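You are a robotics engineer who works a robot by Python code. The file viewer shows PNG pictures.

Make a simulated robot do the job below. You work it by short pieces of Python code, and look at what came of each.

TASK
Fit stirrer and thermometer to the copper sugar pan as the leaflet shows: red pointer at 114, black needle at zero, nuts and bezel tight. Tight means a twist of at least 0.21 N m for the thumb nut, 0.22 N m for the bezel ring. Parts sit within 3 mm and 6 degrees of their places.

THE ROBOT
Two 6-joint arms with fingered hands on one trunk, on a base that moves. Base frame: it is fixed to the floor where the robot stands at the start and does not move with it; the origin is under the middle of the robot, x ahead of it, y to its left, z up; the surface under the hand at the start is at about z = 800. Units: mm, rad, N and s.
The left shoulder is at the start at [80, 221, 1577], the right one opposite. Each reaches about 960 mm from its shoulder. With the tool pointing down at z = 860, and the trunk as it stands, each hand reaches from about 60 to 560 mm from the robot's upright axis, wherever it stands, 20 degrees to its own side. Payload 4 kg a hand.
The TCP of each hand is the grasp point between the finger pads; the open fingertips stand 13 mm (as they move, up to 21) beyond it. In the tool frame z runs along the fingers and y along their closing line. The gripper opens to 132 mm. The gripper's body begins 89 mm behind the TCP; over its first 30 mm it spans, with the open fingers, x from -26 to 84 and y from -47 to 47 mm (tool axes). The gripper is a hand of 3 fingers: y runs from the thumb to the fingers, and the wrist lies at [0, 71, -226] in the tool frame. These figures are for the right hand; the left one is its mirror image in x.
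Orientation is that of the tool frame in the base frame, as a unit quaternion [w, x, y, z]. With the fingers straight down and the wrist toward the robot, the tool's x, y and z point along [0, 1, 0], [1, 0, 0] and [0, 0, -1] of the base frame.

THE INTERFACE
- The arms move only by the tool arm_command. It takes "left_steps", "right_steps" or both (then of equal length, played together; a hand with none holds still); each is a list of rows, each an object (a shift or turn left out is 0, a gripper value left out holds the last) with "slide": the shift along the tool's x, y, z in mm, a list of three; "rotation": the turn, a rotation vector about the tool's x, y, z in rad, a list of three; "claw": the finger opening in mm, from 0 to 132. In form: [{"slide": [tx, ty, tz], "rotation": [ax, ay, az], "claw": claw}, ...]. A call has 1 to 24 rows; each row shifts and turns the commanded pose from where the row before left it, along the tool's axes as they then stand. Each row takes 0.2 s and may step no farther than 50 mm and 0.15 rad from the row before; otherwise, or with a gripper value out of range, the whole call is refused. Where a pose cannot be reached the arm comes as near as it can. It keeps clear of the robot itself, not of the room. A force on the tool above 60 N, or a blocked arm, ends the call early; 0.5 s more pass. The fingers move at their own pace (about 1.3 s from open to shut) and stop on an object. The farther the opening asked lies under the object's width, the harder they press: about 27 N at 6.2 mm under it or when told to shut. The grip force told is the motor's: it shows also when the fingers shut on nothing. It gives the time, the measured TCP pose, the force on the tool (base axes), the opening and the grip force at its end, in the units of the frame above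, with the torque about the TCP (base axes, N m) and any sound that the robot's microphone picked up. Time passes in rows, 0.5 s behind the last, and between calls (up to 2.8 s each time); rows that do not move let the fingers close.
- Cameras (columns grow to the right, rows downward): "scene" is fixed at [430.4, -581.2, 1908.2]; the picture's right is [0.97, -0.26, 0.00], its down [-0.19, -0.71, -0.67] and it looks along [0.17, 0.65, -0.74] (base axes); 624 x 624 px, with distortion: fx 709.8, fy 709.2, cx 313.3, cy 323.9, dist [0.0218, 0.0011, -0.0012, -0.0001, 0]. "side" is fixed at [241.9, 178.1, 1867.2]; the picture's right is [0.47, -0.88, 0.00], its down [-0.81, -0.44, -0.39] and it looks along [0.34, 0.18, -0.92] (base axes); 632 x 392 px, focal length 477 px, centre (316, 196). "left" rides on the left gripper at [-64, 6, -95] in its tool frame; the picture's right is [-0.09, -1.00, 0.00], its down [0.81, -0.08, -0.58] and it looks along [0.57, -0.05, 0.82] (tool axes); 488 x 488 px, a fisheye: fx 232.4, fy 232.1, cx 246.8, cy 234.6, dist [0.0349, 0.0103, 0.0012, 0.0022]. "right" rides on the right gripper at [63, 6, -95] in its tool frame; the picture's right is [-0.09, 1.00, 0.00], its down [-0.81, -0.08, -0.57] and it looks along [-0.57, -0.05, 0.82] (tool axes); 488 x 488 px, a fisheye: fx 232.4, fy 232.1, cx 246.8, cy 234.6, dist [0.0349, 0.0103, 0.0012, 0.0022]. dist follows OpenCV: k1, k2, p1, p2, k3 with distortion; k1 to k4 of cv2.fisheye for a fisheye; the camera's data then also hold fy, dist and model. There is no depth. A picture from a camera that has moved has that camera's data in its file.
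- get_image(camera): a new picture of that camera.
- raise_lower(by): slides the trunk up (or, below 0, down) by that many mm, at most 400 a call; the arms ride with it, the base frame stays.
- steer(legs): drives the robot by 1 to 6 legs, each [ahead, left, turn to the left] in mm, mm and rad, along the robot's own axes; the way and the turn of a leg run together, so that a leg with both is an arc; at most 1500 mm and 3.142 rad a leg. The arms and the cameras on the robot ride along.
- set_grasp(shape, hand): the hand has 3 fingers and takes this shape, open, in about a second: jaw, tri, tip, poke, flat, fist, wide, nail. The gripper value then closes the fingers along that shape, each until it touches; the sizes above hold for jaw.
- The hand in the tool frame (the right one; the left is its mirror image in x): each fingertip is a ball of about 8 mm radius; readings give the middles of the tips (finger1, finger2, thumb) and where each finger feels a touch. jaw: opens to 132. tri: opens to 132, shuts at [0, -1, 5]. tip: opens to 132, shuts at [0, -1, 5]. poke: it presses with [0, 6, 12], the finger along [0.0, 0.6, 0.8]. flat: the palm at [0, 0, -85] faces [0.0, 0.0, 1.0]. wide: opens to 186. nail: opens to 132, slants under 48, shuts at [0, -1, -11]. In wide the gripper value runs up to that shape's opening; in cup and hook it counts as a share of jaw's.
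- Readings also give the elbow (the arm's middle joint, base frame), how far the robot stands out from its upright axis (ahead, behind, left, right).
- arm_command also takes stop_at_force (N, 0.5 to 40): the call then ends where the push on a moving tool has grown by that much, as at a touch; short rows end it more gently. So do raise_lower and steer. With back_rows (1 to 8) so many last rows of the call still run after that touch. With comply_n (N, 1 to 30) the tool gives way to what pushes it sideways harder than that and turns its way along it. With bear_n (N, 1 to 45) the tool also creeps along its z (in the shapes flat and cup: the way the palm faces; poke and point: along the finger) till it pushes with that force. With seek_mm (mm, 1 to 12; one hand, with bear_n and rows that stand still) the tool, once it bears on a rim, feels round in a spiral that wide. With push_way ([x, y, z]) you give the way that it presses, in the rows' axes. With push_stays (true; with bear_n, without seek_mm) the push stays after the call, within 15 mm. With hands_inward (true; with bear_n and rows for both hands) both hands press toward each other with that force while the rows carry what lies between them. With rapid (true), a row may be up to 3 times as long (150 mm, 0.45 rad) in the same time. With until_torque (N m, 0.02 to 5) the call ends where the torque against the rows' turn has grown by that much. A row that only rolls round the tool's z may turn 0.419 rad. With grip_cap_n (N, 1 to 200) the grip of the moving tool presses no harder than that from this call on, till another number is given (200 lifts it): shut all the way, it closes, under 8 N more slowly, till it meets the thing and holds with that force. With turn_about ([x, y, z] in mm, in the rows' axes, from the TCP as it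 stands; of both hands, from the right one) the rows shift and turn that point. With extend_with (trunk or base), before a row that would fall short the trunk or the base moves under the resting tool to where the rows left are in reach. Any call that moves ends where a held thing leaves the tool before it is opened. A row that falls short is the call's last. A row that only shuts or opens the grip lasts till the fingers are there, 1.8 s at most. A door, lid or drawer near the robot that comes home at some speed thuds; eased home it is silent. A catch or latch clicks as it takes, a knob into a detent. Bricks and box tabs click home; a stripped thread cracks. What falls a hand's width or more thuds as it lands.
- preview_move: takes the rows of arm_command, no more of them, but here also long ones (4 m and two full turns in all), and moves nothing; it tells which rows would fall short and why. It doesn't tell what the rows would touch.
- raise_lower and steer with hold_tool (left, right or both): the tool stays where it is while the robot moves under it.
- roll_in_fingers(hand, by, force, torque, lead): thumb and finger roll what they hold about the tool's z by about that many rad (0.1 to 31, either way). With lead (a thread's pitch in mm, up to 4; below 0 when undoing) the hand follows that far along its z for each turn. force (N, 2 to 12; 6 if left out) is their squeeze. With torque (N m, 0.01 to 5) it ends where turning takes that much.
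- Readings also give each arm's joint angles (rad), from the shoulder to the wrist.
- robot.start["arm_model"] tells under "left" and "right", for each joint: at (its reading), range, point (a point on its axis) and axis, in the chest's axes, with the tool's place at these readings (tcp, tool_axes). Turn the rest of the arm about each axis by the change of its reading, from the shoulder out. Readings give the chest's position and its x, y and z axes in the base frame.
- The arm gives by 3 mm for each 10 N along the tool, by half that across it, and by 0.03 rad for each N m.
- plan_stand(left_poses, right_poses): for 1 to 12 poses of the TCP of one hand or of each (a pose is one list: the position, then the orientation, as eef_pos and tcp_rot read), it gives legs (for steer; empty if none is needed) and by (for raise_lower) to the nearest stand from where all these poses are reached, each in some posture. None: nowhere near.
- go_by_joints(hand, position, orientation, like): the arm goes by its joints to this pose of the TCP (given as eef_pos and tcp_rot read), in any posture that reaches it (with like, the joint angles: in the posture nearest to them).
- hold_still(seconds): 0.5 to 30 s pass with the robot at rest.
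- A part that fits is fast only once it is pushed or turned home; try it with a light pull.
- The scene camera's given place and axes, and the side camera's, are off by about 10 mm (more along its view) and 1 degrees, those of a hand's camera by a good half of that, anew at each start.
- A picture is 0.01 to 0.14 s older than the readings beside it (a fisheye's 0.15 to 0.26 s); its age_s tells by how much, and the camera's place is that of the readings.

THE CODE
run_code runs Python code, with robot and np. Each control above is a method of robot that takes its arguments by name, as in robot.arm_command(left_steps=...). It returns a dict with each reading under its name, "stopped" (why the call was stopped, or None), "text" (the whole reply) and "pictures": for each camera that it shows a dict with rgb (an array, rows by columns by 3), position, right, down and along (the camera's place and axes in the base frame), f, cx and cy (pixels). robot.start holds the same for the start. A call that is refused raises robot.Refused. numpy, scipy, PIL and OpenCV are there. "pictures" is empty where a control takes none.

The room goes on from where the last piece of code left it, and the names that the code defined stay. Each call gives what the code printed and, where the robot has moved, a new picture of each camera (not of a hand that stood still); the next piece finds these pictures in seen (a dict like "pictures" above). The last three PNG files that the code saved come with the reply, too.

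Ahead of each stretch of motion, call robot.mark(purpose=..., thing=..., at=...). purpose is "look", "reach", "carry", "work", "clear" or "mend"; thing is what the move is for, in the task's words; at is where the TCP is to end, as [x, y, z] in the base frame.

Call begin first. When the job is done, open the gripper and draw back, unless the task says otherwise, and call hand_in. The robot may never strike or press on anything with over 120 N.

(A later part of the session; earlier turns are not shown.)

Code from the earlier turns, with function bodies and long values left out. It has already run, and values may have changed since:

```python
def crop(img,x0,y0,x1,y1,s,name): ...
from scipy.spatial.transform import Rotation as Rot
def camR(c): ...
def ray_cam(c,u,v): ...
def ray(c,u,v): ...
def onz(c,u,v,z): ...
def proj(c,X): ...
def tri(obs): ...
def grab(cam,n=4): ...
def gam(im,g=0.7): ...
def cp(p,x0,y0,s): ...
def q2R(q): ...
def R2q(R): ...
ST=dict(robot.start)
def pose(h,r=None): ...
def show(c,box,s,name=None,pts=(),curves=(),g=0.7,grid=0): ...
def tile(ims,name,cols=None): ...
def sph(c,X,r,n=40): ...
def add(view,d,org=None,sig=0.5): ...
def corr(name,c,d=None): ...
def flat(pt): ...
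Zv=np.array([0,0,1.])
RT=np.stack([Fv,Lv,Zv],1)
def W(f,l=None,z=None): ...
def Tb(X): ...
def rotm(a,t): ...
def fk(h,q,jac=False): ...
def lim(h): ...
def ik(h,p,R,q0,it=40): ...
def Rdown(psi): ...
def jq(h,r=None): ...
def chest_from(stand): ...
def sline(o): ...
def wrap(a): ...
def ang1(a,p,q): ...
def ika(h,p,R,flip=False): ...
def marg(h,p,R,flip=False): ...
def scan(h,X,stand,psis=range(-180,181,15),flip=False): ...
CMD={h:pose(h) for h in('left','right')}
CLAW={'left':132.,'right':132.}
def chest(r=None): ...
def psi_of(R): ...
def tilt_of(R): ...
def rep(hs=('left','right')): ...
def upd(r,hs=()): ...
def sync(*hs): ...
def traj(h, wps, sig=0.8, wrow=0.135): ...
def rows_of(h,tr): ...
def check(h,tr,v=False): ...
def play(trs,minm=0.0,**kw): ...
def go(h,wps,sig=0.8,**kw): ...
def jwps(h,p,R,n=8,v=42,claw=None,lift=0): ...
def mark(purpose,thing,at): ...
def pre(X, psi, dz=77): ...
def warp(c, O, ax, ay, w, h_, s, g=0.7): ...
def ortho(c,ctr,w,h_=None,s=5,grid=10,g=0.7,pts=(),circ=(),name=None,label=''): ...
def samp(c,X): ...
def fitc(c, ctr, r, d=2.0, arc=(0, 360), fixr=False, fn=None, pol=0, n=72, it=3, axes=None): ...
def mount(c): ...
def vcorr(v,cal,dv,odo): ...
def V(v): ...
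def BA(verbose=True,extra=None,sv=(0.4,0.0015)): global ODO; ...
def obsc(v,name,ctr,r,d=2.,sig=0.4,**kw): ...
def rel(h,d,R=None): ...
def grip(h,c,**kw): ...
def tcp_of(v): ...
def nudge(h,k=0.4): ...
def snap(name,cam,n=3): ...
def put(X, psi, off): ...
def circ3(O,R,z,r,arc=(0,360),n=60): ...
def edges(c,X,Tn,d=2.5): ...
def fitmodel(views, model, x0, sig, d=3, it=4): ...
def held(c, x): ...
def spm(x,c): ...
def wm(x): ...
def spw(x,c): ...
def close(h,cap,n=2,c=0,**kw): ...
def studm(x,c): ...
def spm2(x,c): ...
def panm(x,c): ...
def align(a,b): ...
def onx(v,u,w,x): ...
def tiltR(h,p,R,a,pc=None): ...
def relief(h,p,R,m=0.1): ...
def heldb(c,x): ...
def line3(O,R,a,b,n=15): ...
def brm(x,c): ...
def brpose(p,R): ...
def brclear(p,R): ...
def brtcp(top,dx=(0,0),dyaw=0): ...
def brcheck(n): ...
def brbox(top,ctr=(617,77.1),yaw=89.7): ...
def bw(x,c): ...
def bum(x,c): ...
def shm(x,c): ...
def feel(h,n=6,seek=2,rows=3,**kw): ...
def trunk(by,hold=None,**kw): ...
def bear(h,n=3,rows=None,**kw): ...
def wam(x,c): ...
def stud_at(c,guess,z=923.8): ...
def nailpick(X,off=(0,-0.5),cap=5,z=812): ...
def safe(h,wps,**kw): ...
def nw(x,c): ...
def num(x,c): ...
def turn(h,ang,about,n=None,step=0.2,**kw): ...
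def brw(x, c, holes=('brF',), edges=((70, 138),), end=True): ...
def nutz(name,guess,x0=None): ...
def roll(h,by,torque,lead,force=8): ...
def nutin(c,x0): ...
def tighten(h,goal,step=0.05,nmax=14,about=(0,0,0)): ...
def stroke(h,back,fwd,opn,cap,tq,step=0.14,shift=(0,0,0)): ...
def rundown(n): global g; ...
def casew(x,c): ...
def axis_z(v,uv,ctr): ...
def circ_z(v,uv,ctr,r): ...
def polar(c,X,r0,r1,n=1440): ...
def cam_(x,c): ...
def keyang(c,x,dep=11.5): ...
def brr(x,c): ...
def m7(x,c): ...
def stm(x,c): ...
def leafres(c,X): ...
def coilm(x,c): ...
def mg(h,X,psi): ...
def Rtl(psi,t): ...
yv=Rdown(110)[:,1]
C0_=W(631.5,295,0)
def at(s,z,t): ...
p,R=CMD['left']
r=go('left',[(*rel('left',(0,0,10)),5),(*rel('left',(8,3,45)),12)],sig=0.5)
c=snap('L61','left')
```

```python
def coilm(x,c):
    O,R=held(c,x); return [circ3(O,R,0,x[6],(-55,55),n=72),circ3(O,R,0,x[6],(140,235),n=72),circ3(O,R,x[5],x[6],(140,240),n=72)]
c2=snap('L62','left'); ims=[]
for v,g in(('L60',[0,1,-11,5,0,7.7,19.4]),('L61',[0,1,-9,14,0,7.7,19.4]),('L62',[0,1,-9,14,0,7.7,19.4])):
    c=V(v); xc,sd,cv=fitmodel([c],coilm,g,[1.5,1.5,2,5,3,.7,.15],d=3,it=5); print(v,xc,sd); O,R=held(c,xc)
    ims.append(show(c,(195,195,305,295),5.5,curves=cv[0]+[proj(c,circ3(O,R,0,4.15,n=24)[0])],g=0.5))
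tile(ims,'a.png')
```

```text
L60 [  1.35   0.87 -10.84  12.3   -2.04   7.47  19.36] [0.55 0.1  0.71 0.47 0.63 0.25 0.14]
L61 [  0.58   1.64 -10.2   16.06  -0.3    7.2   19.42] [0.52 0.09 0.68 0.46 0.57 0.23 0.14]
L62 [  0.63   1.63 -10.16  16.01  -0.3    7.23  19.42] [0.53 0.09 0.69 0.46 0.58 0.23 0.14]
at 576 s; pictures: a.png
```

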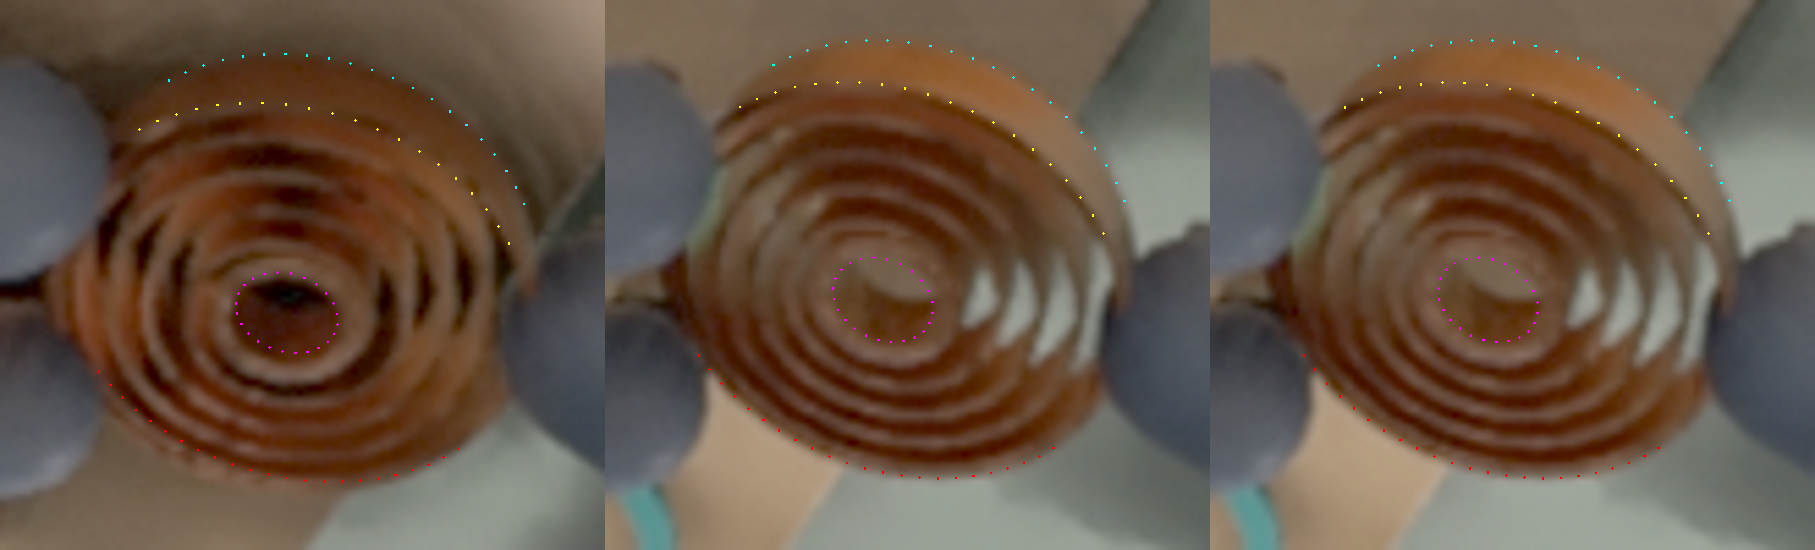

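```python
xco=xc.copy()
def Rlev(psi,x): return Rdown(psi)@Rot.from_rotvec(np.radians([x[3],x[4],0])).as_matrix().T
for ps in(60,70,80,90,100,110): print(ps,mg('left',(617,14,933),Rlev(ps,xco)),mg('left',(660,120,995),Rlev(ps,xco))[0])
Rp=Rlev(90,xco); p,_=put([617,14,962],Rp,xco[:3])
wps=[(W(680,270,930),Rtl(108,-8),25),(W(680,200,990),Rtl(102,-12),30),(W(640,60,995),Rp,30),(p+Zv*15,Rp,18),(p,Rp,8)]
tr=traj('left',wps,1.0); print(len(tr),check('left',tr)); print(robot.preview_move(left_steps=rows_of('left',tr)[:24])['text'][:200])
```

```text
60 (np.float64(0.4476752534754709), array([-0.72, -0.06,  1.71,  0.41, -1.56,  1.8 ])) 0.15065185899323308
70 (np.float64(0.5155598571032214), array([-0.72, -0.07,  1.71,  0.39, -1.49,  1.96])) 0.22110889783760412
80 (np.float64(0.579433994187772), array([-0.73, -0.07,  1.71,  0.36, -1.43,  2.12])) 0.2901176117049673
90 (np.float64(0.6374369510202151), array([-0.73, -0.07,  1.72,  0.32, -1.37,  2.29])) 0.3559818237375838
100 (np.float64(0.5407984176051333), array([-0.73, -0.07,  1.72,  0.27, -1.32,  2.46])) 0.4170246000238478
110 (np.float64(0.3629269465338636), array([-0.73, -0.07,  1.72,  0.2 , -1.28,  2.64])) 0.47158909784136727
20 0.393836874270586
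every row is in reach
left fingertips at the last pose, as now bent (base frame): [[572.0, 268.0, 970.0], [549.0, 260.0, 970.0], [578.0, 222.0, 959.0]]
at 576 s; pictures: scene, side
```

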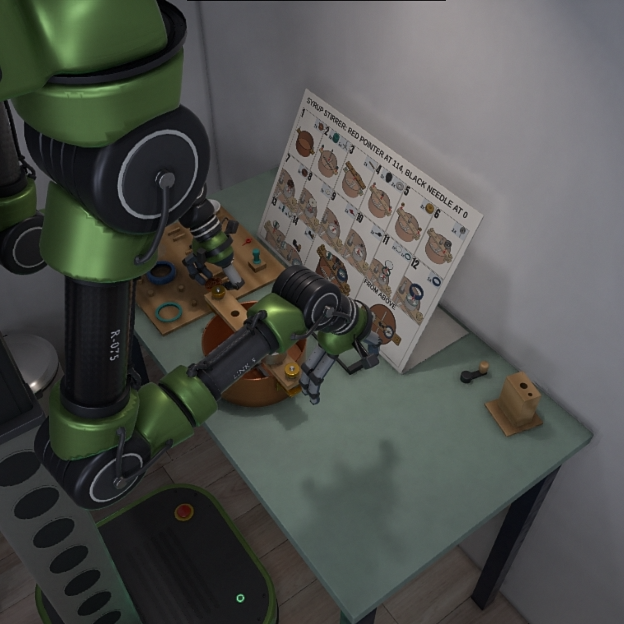

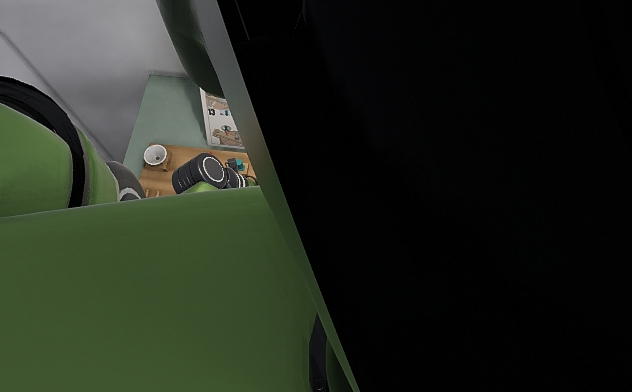

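```python
r=play({'left':tr}); print(ST['left_fingertips'],r.get('left_touch'))
c=snap('L63','left'); xc,sd,cv=fitmodel([c],coilm,xco,[1.5,1.5,2,5,3,.1,.05],d=3,it=5); print(xc,sd)
show(c,(150,120,350,320),5,'a.png',curves=cv[0],g=0.6)
cr=snap('R32','right'); show(cr,(250,270,350,390),8,'b.png')
```

```text
left T [620.3  15.1 953.3] psi 89.9 tilt 16.3 d_cmd [ 2.8 -0.1  1.5] 0.3 deg F [ 0.3 -0.1 -0.3] Tq [0. 0. 0.] gap 30.1 grip 6.8
[[-11.9, 23.4, -11.2], [12.2, 22.5, -11.0], [-0.2, -23.9, -11.6]] [[-7.8, 17.7, -4.0], [6.7, 18.7, -4.1], [0.2, -18.2, -9.8]]
[ -0.7    1.02 -12.13  14.99  -4.17   7.34  19.42] [0.29 0.09 0.42 0.47 0.48 0.09 0.05]
at 580 s; pictures: scene, left, side, a.png, b.png
```

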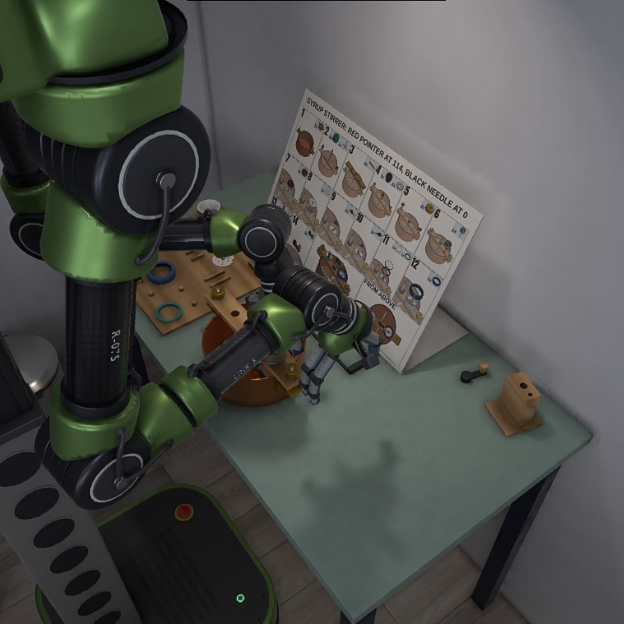

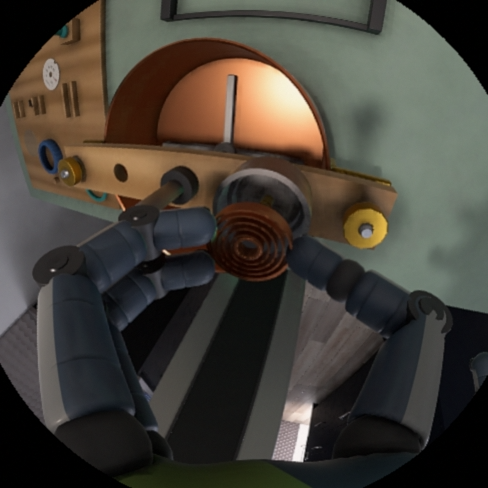

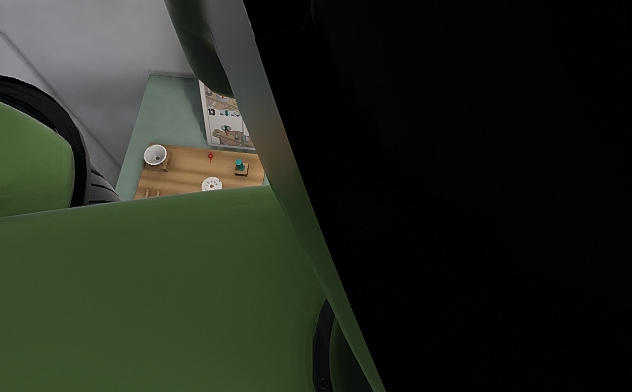

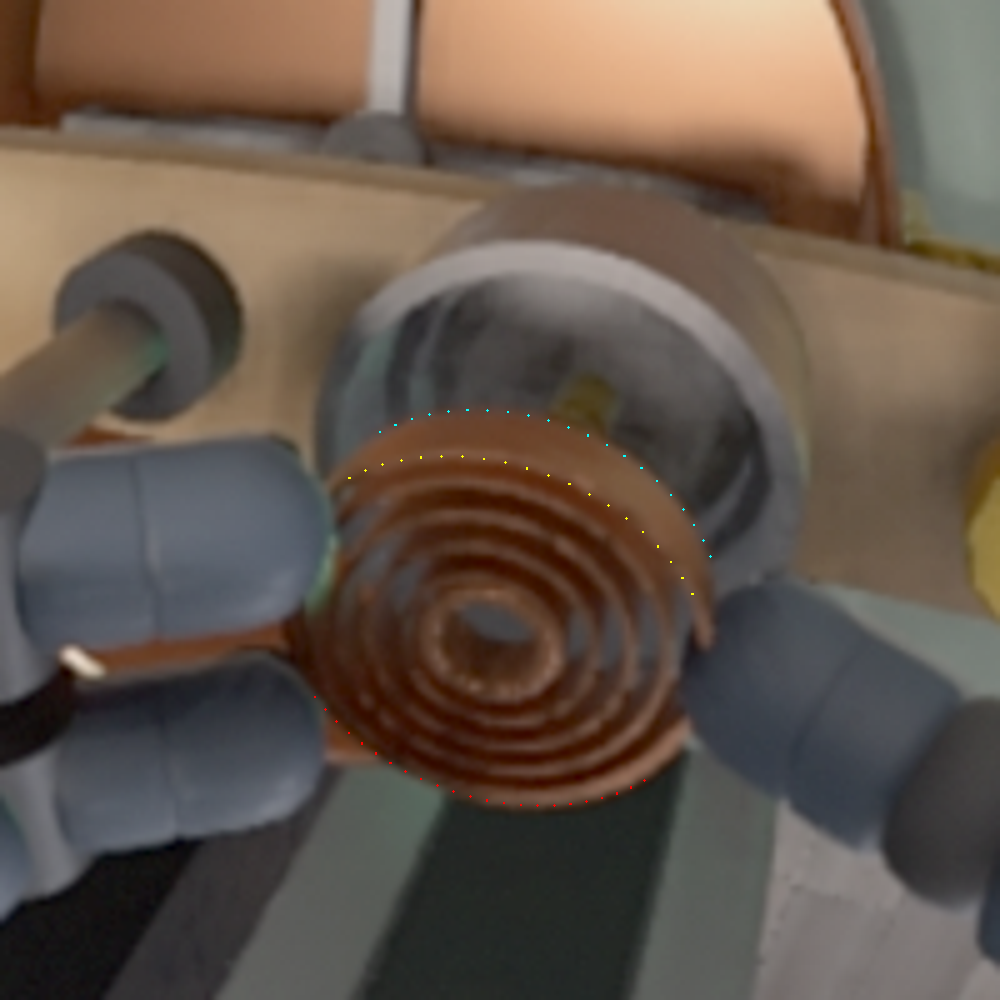

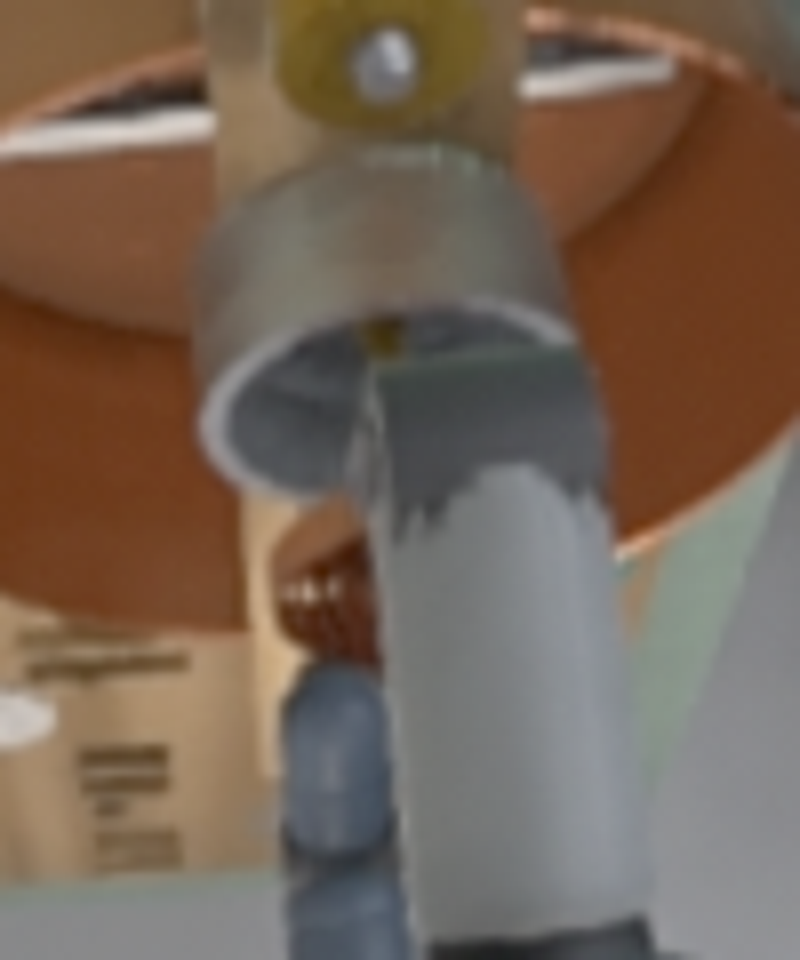

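```python
def coilm2(x,c):
    O,R=held(c,x); return [circ3(O,R,0,x[6],(-55,55),n=72),circ3(O,R,0,x[6],(150,240),n=72),circ3(O,R,x[5],x[6],(140,245),n=72),circ3(O,R,0,x[7],n=24),circ3(O,R,x[5],x[7],(-50,50),n=24)]
def casem(arc1,arc2):
    return lambda x,c:[circ3(W(x[:3]),RT,0,28.3,arc1,n=72),circ3(W(x[:3]),RT,0,24.9,arc2,n=72)]
c=V('L63')
xc,sd,cv=fitmodel([c],coilm2,list(xc)+[4.2],[1.5,1.5,2,5,3,.3,.05,.2],d=2,it=5); print(xc,sd); O,R=held(c,xc); print('coil top',Tb(O),'bottom',Tb(O+R[:,2]*xc[5]),Tb(R[:,2]))
xk,sd,cv2_=fitmodel([c],casem((-120,110),(-110,60)),[615,14,931],[3,3,3],d=3,it=5); print('case',xk,sd)
show(c,(190,140,330,300),6,'a.png',curves=cv[0]+cv2_[0],g=0.5)
cr=V('R32'); xr,sd,cv3=fitmodel([cr],casem([(-170,-100),(-60,60)],[(-170,-100),(-60,60)]),[617,14,932],[3,3,3],d=2,it=5); print('case R',xr,sd)
Or=W(xr)+(O-W(xk))
show(cr,(265,290,335,370),12,'b.png',curves=cv3[0]+[proj(cr,circ3(Or,R,z,19.4,n=48)[0]) for z in(0,7.3)],g=0.7)
```

```text
[ -0.11   0.77 -10.65  15.03  -0.82   7.01  19.41   4.39] [0.33 0.07 0.44 0.44 0.51 0.19 0.05 0.06]
coil top [617.74  13.03 962.23] bottom [617.81  13.15 955.22] [ 0.01  0.02 -1.  ]
case [614.88  15.51 928.67] [0.11 0.07 0.32]
case R [616.69  15.99 934.08] [0.15 1.   0.72]
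at 580 s; pictures: a.png, b.png
```

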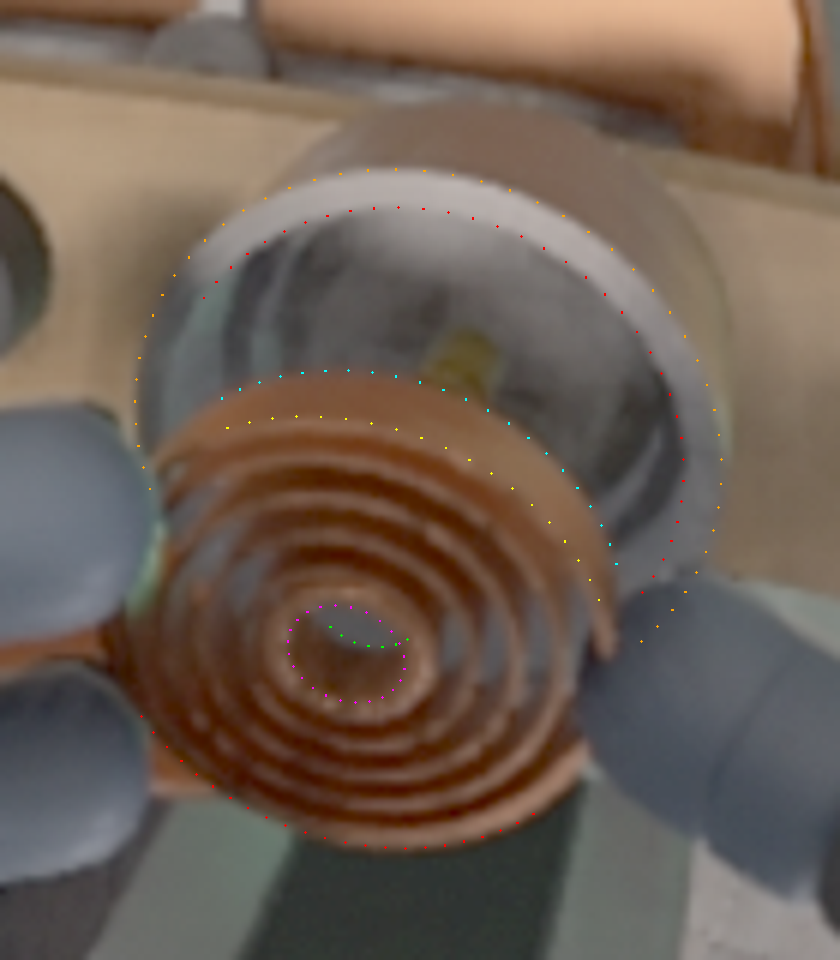

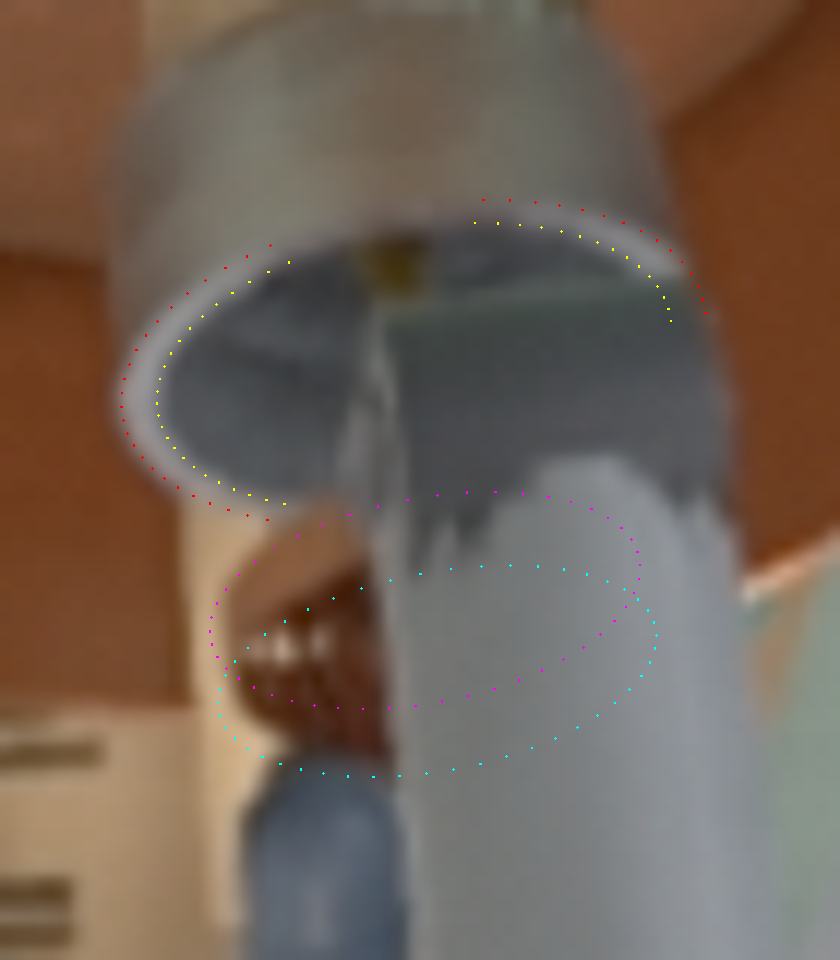

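```python
Rp=Rlev(90,[0,0,0,15.3,-0.6]); p,_=put([616.1,15.1,930.8+7+8.5],Rp,xc[:3])
r=go('left',[(p+Zv*6,Rp,5),(p,Rp,3)],sig=0.45,stop_at_force=2.5); print(ST['left_fingertips'],r.get('left_touch'))
c=snap('L64','left'); cr=snap('R33','right')
xc,sd,cv=fitmodel([c],coilm2,xc,[1.,1.,1,3,2,.05,.05,.05],d=2,it=5); print(xc,sd); O,R=held(c,xc); print('coil top',Tb(O),'bottom',Tb(O+R[:,2]*xc[5]),Tb(R[:,2]))
xk,sd,cv2_=fitmodel([c],casem((-110,70),(-100,40)),[616,15,930.5],[3,3,3],d=3,it=5); print('case',xk,sd)
show(c,(190,160,330,300),6,'a.png',curves=cv[0]+cv2_[0],g=0.5)
xr=fitmodel([V('R30')],casem((0,359),(0,359)),[617,14,932],[3,3,3],d=2,it=5)[0]; print('case R',xr)
Or=W(xr)+(O-W(xk))
show(cr,(265,290,335,370),12,'b.png',curves=[proj(cr,circ3(W(xr),RT,0,28.3,n=48)[0])]+[proj(cr,circ3(Or,R,z,19.4,n=48)[0]) for z in(0,7.1)],g=0.7)
```

```text
left T [616.   17.8 937.8] psi 89.8 tilt 15.8 d_cmd [0.2 0.7 2. ] 0.5 deg F [-0.1 -0.6 -0.2] Tq [0.01 0.02 0.  ] gap 30.1 grip 7.3
[[-11.9, 23.4, -11.2], [12.2, 22.5, -11.0], [-0.2, -23.9, -11.6]] [[-7.0, 17.9, -4.1], [7.1, 19.8, -4.7], [-0.3, -17.9, -10.0]]
[ -0.26   0.79 -10.97  14.83  -1.55   7.01  19.41   4.39] [0.24 0.07 0.34 0.47 0.51 0.05 0.05 0.04]
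coil top [616.25  15.04 946.61] bottom [616.36  15.1  939.6 ] [ 0.02  0.01 -1.  ]
case [615.91  14.88 928.54] [0.15 0.07 0.41]
case R [616.91  15.79 934.03]
at 581 s; pictures: scene, left, side, a.png, b.png
```

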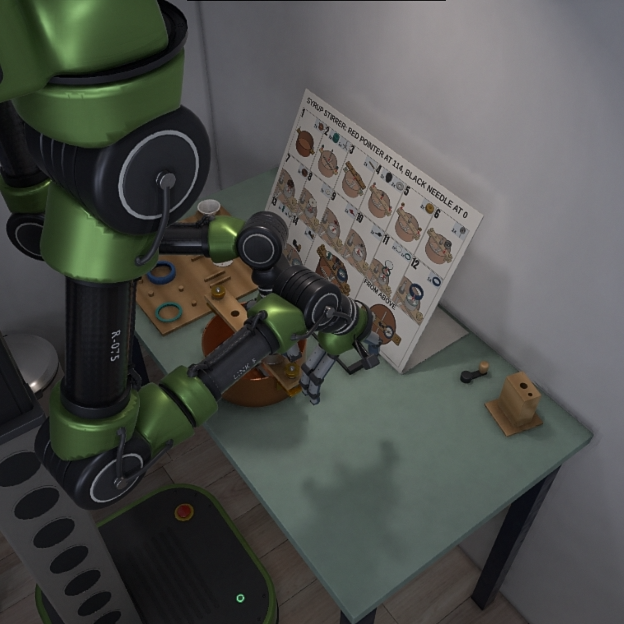

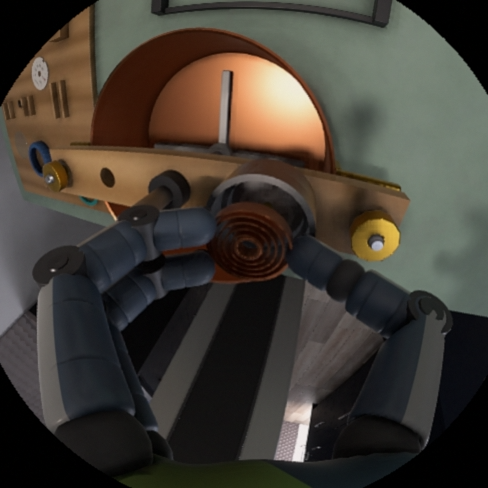

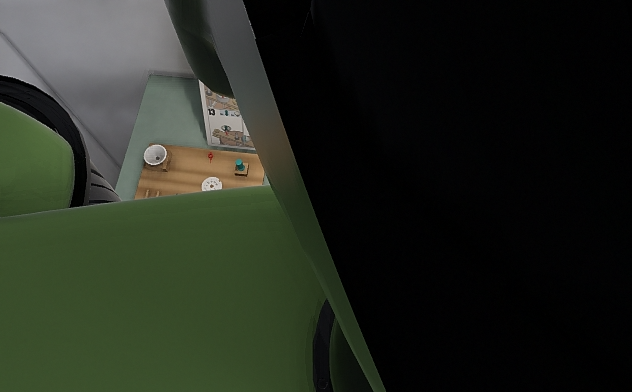

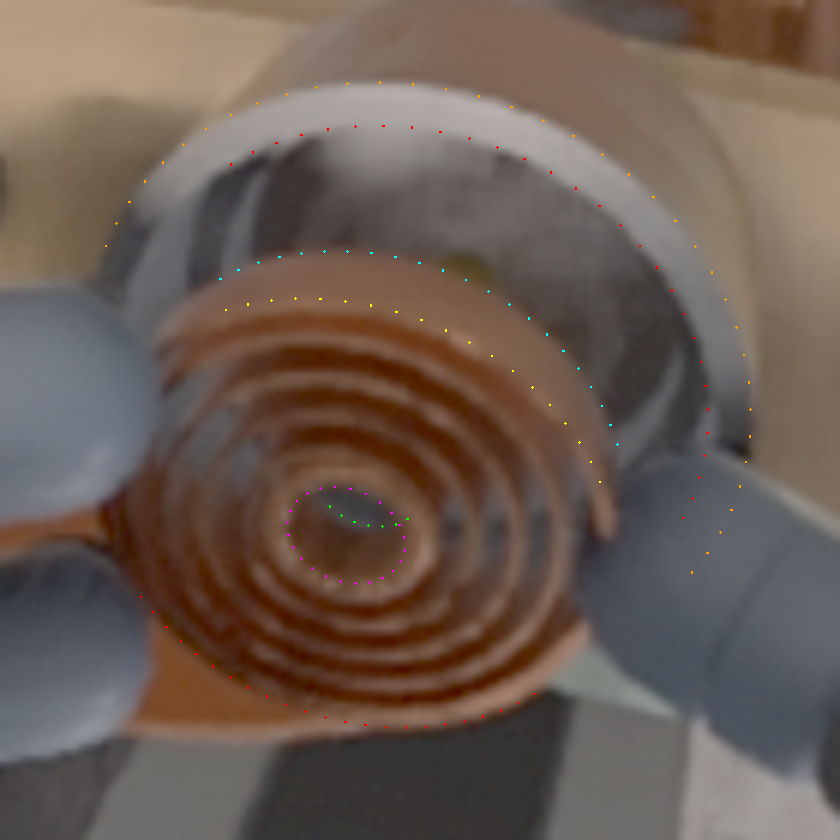

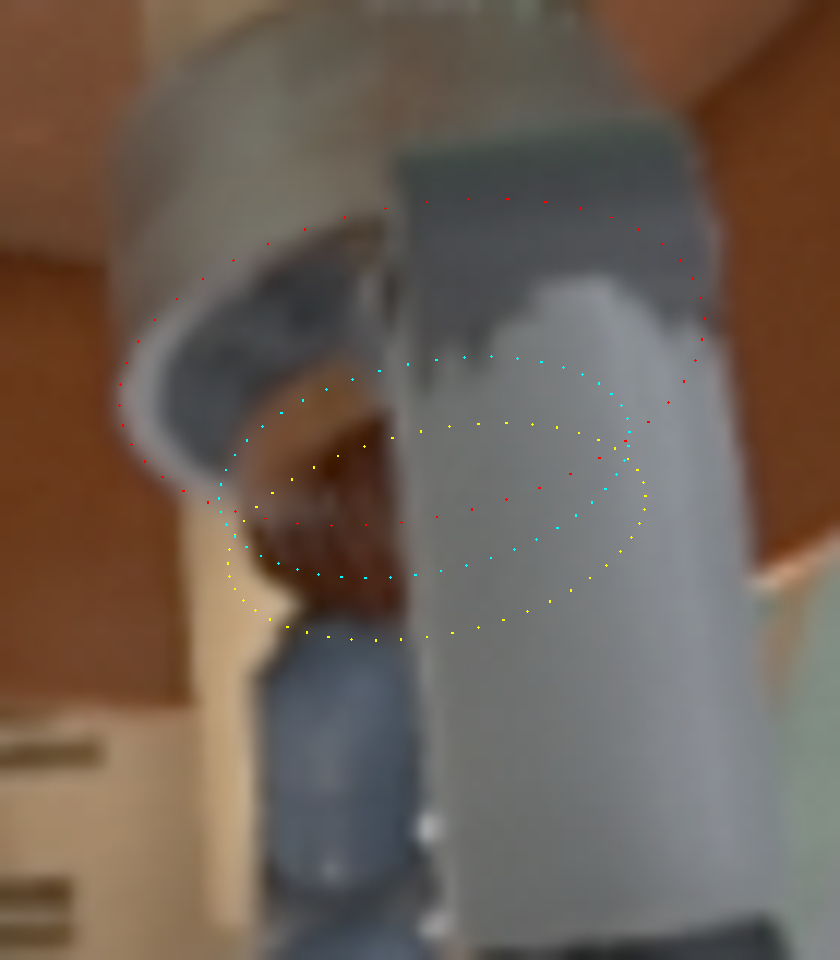

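```python
r=go('left',[(*rel('left',(0.9,-0.6,-3.0)),1.5)],sig=0.3,stop_at_force=1.5); print(ST['left_fingertips'],r.get('left_touch'))
def meas_coil(n):
    global xc
    c=snap('L%d'%n,'left',4); cr=snap('R%d'%(n-31),'right',4)
    xc,sd,cv=fitmodel([c],coilm2,xc,[1.,1.,1,3,2,.05,.05,.05],d=2,it=5); O,R=held(c,xc); print(xc,'coil bottom',Tb(O+R[:,2]*xc[5]),Tb(R[:,2]))
    m=lambda x,c:[circ3(W(x[:3]),RT,0,28.3*x[3],(-105,65),n=72),circ3(W(x[:3]),RT,0,24.9*x[3],(-95,35),n=72)]
    xk,sd,cv2_=fitmodel([c],m,[616,15,930.5,.982],[3,3,3,.0005],d=3,it=5); print('case',xk,sd)
    show(c,(190,160,330,300),6,'a.png',curves=cv[0]+cv2_[0],g=0.5)
    Or=W(xr)+(O-W(xk[:3]))
    show(cr,(265,290,335,370),12,'b.png',curves=[proj(cr,circ3(W(xr),RT,0,28.3,n=48)[0])]+[proj(cr,circ3(Or,R,z,19.4,n=48)[0]) for z in(0,7.1)],g=0.7)
meas_coil(65)
```

```text
STOPPED: stopped in row 3 (left hand): the force on the tool changed by as much as was asked; the commanded pose now lies on the row's line, as far along as the tool got
left T [617.9  17.5 935.4] psi 89.9 tilt 15.6 d_cmd [0. 0. 0.] 0.0 deg F [ 0.2 -0.1  0. ] Tq [0.01 0.02 0.01] gap 30.6 grip 6.6
[[-11.9, 23.4, -11.2], [12.2, 22.5, -11.0], [-0.2, -23.9, -11.6]] [[-7.5, 17.4, -4.7], [7.3, 19.1, -4.1], [0.0, -18.2, -10.0]]
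[ -0.46   0.81 -11.31  14.78  -2.21   7.03  19.42   4.37] coil bottom [618.6   15.36 939.48] [ 0.03  0.01 -1.  ]
case [618.01  15.18 931.92   0.98] [0.18 0.08 0.47 0.  ]
at 582 s; pictures: scene, side, a.png, b.png
```

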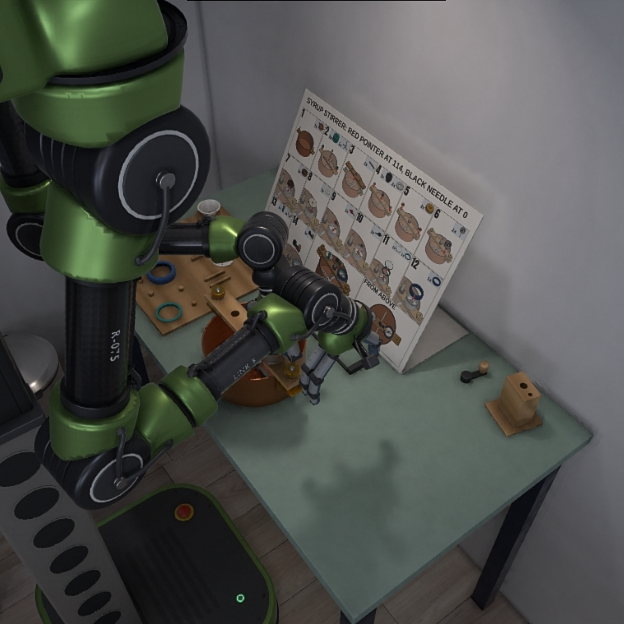

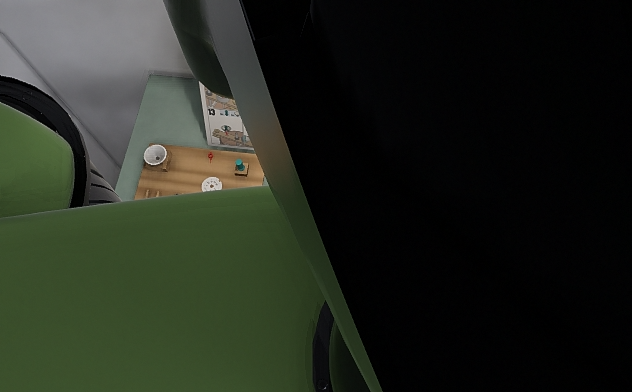

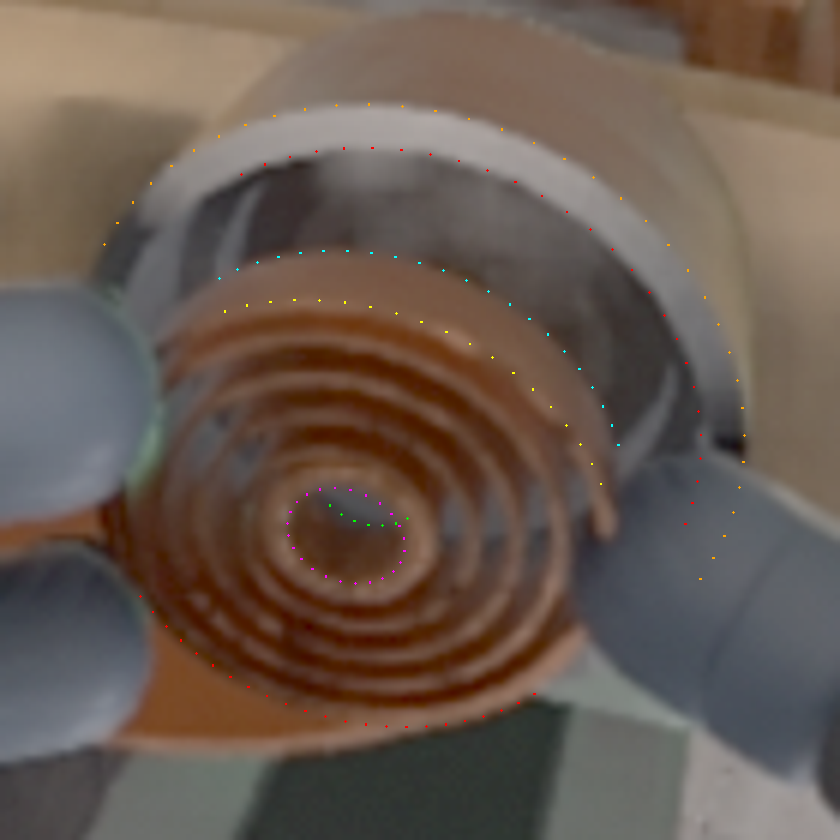

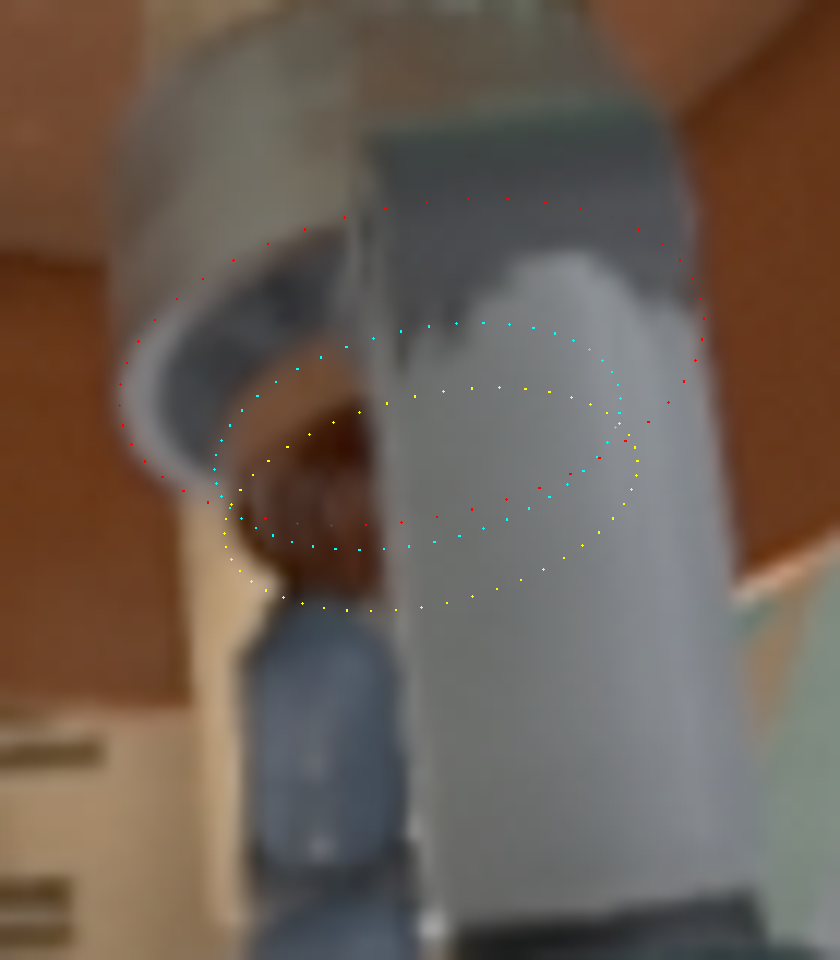

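```python
r=upd(robot.arm_command(left_steps=[{'claw':37},{},{}])); CLAW['left']=37; rep(('left',)); print([l for l in r['text'].split('\n') if 'sound' in l or 'heard' in l or 'touch' in l])
c=snap('L66','left',4); cr=snap('R35','right',4)
show(c,(190,160,330,300),6,'a.png',g=0.5); show(cr,(265,290,335,370),12,'b.png',g=0.7)
```

```text
left T [617.4  16.6 936.3] psi 89.9 tilt 15.6 d_cmd [-0.5 -0.9  0.9] 0.0 deg F [-0.5  0.7  1.9] Tq [-0.02  0.02 -0.01] gap 35.9 grip 0.1
['left_touch: [-, -, [0.6, -27.0, -3.6]]']
at 584 s; pictures: scene, left, side, a.png, b.png
```

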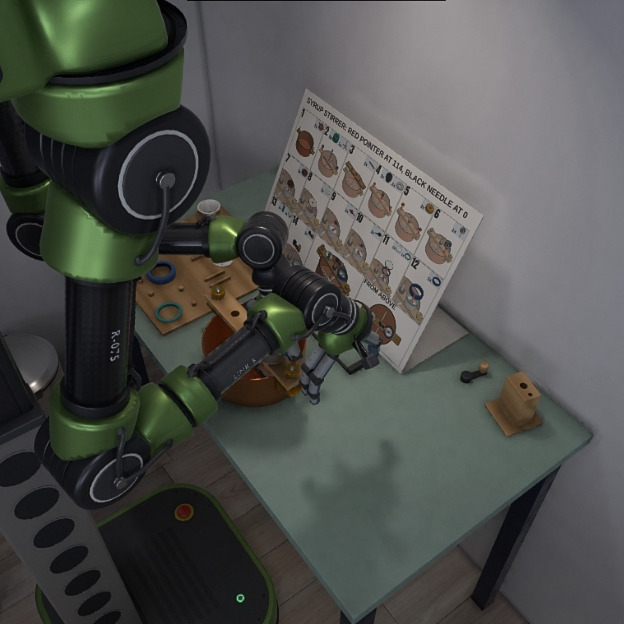

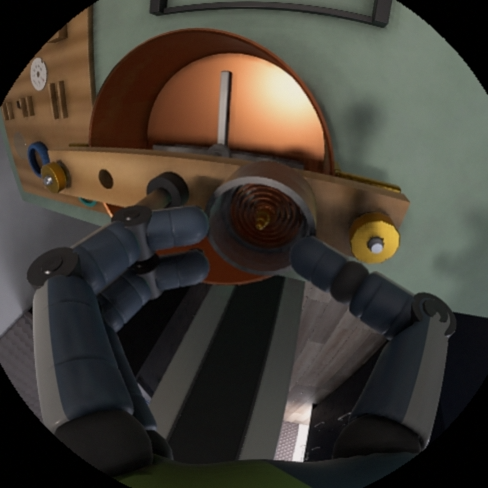

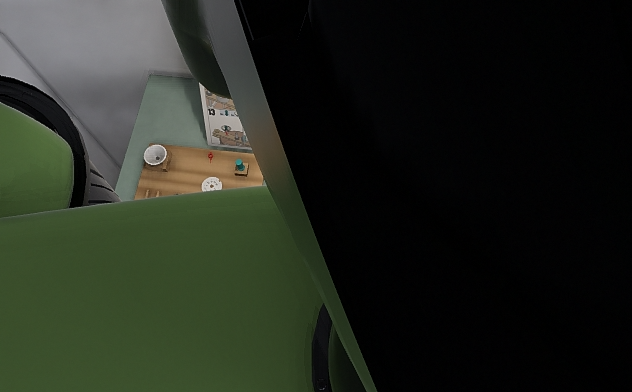

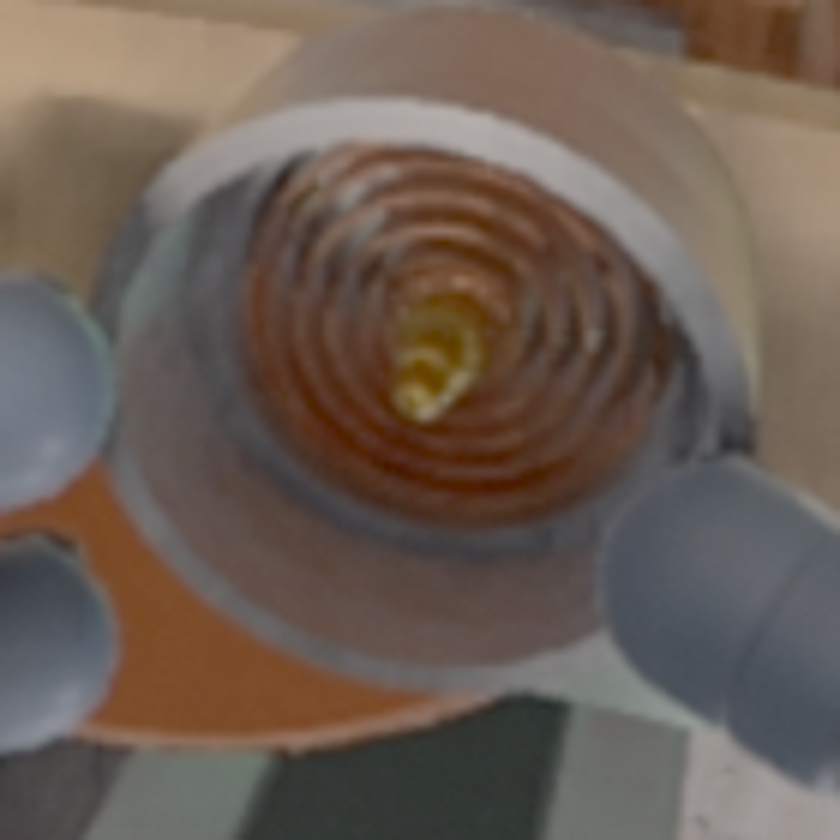

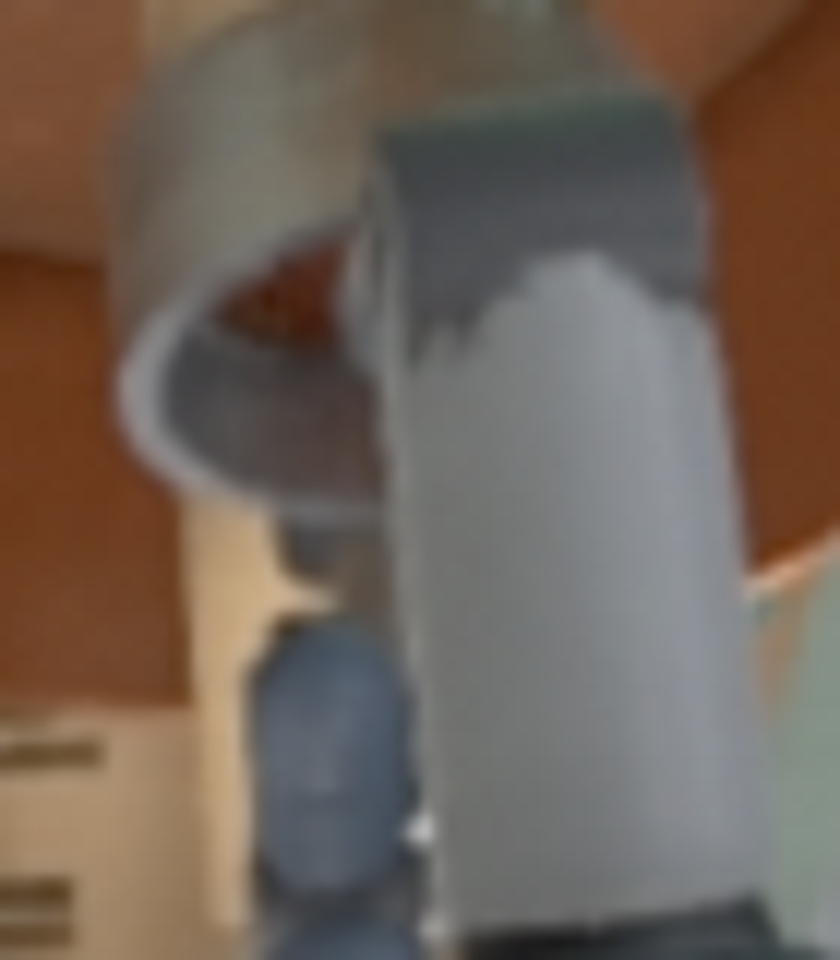

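```python
c=V('L66')
m=lambda x,c:[circ3(W(x[:3]),RT,0,28.3*x[3],[(-80,60),(100,200)],n=72),circ3(W(x[:3]),RT,0,24.9*x[3],[(-80,35),(100,200)],n=72)]
xk,sd,cv=fitmodel([c],m,[618,15,932,.99],[3,3,3,.0005],d=3,it=5); print(xk,sd)
m2=lambda x,c:[circ3(W(xk[0]+x[0],xk[1]+x[1],xk[2]-x[2]),RT,0,19.4,(50,250),n=72)]
xq,sd,cv2_=fitmodel([c],m2,[0,0,17],[.3,.3,3],d=3); print(xq,sd)
O=W(xk[:3]); ex=[proj(c,circ3(O,RT,-d,r,n=24)[0]) for d,r in((4.4,1.75),(9.6,2.75),(15.6,4))]
show(c,(200,165,325,285),8,'a.png',curves=cv[0]+cv2_[0]+ex,g=0.5)
ims=[]
for v in('L61','L52','L56'):
    cc=V(v); a=fitc(cc,(725,380,811.5),24.6,d=3); print(v,a); ims.append(ortho(cc,(a[0][0],a[0][1],811.5),130,s=5,label=v))
tile(ims,'b.png')
```

```text
[618.61  14.62 932.54   0.99] [0.09 0.07 0.15 0.  ]
[ 0.02 -0.36 14.04] [0.26 0.12 0.33]
L61 (array([725.8, 378.2, 811.5]), np.float64(24.496032917292045), 0.06177393075941366, np.float64(0.5833333333333334))
L52 (array([727.59, 379.49, 811.5 ]), np.float64(24.876287063527126), 0.19506600578001132, np.float64(1.0))
L56 (array([722.95, 379.69, 811.5 ]), np.float64(22.267336928754602), 0.6217422710833059, np.float64(0.9583333333333334))
at 584 s; pictures: a.png, b.png
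```

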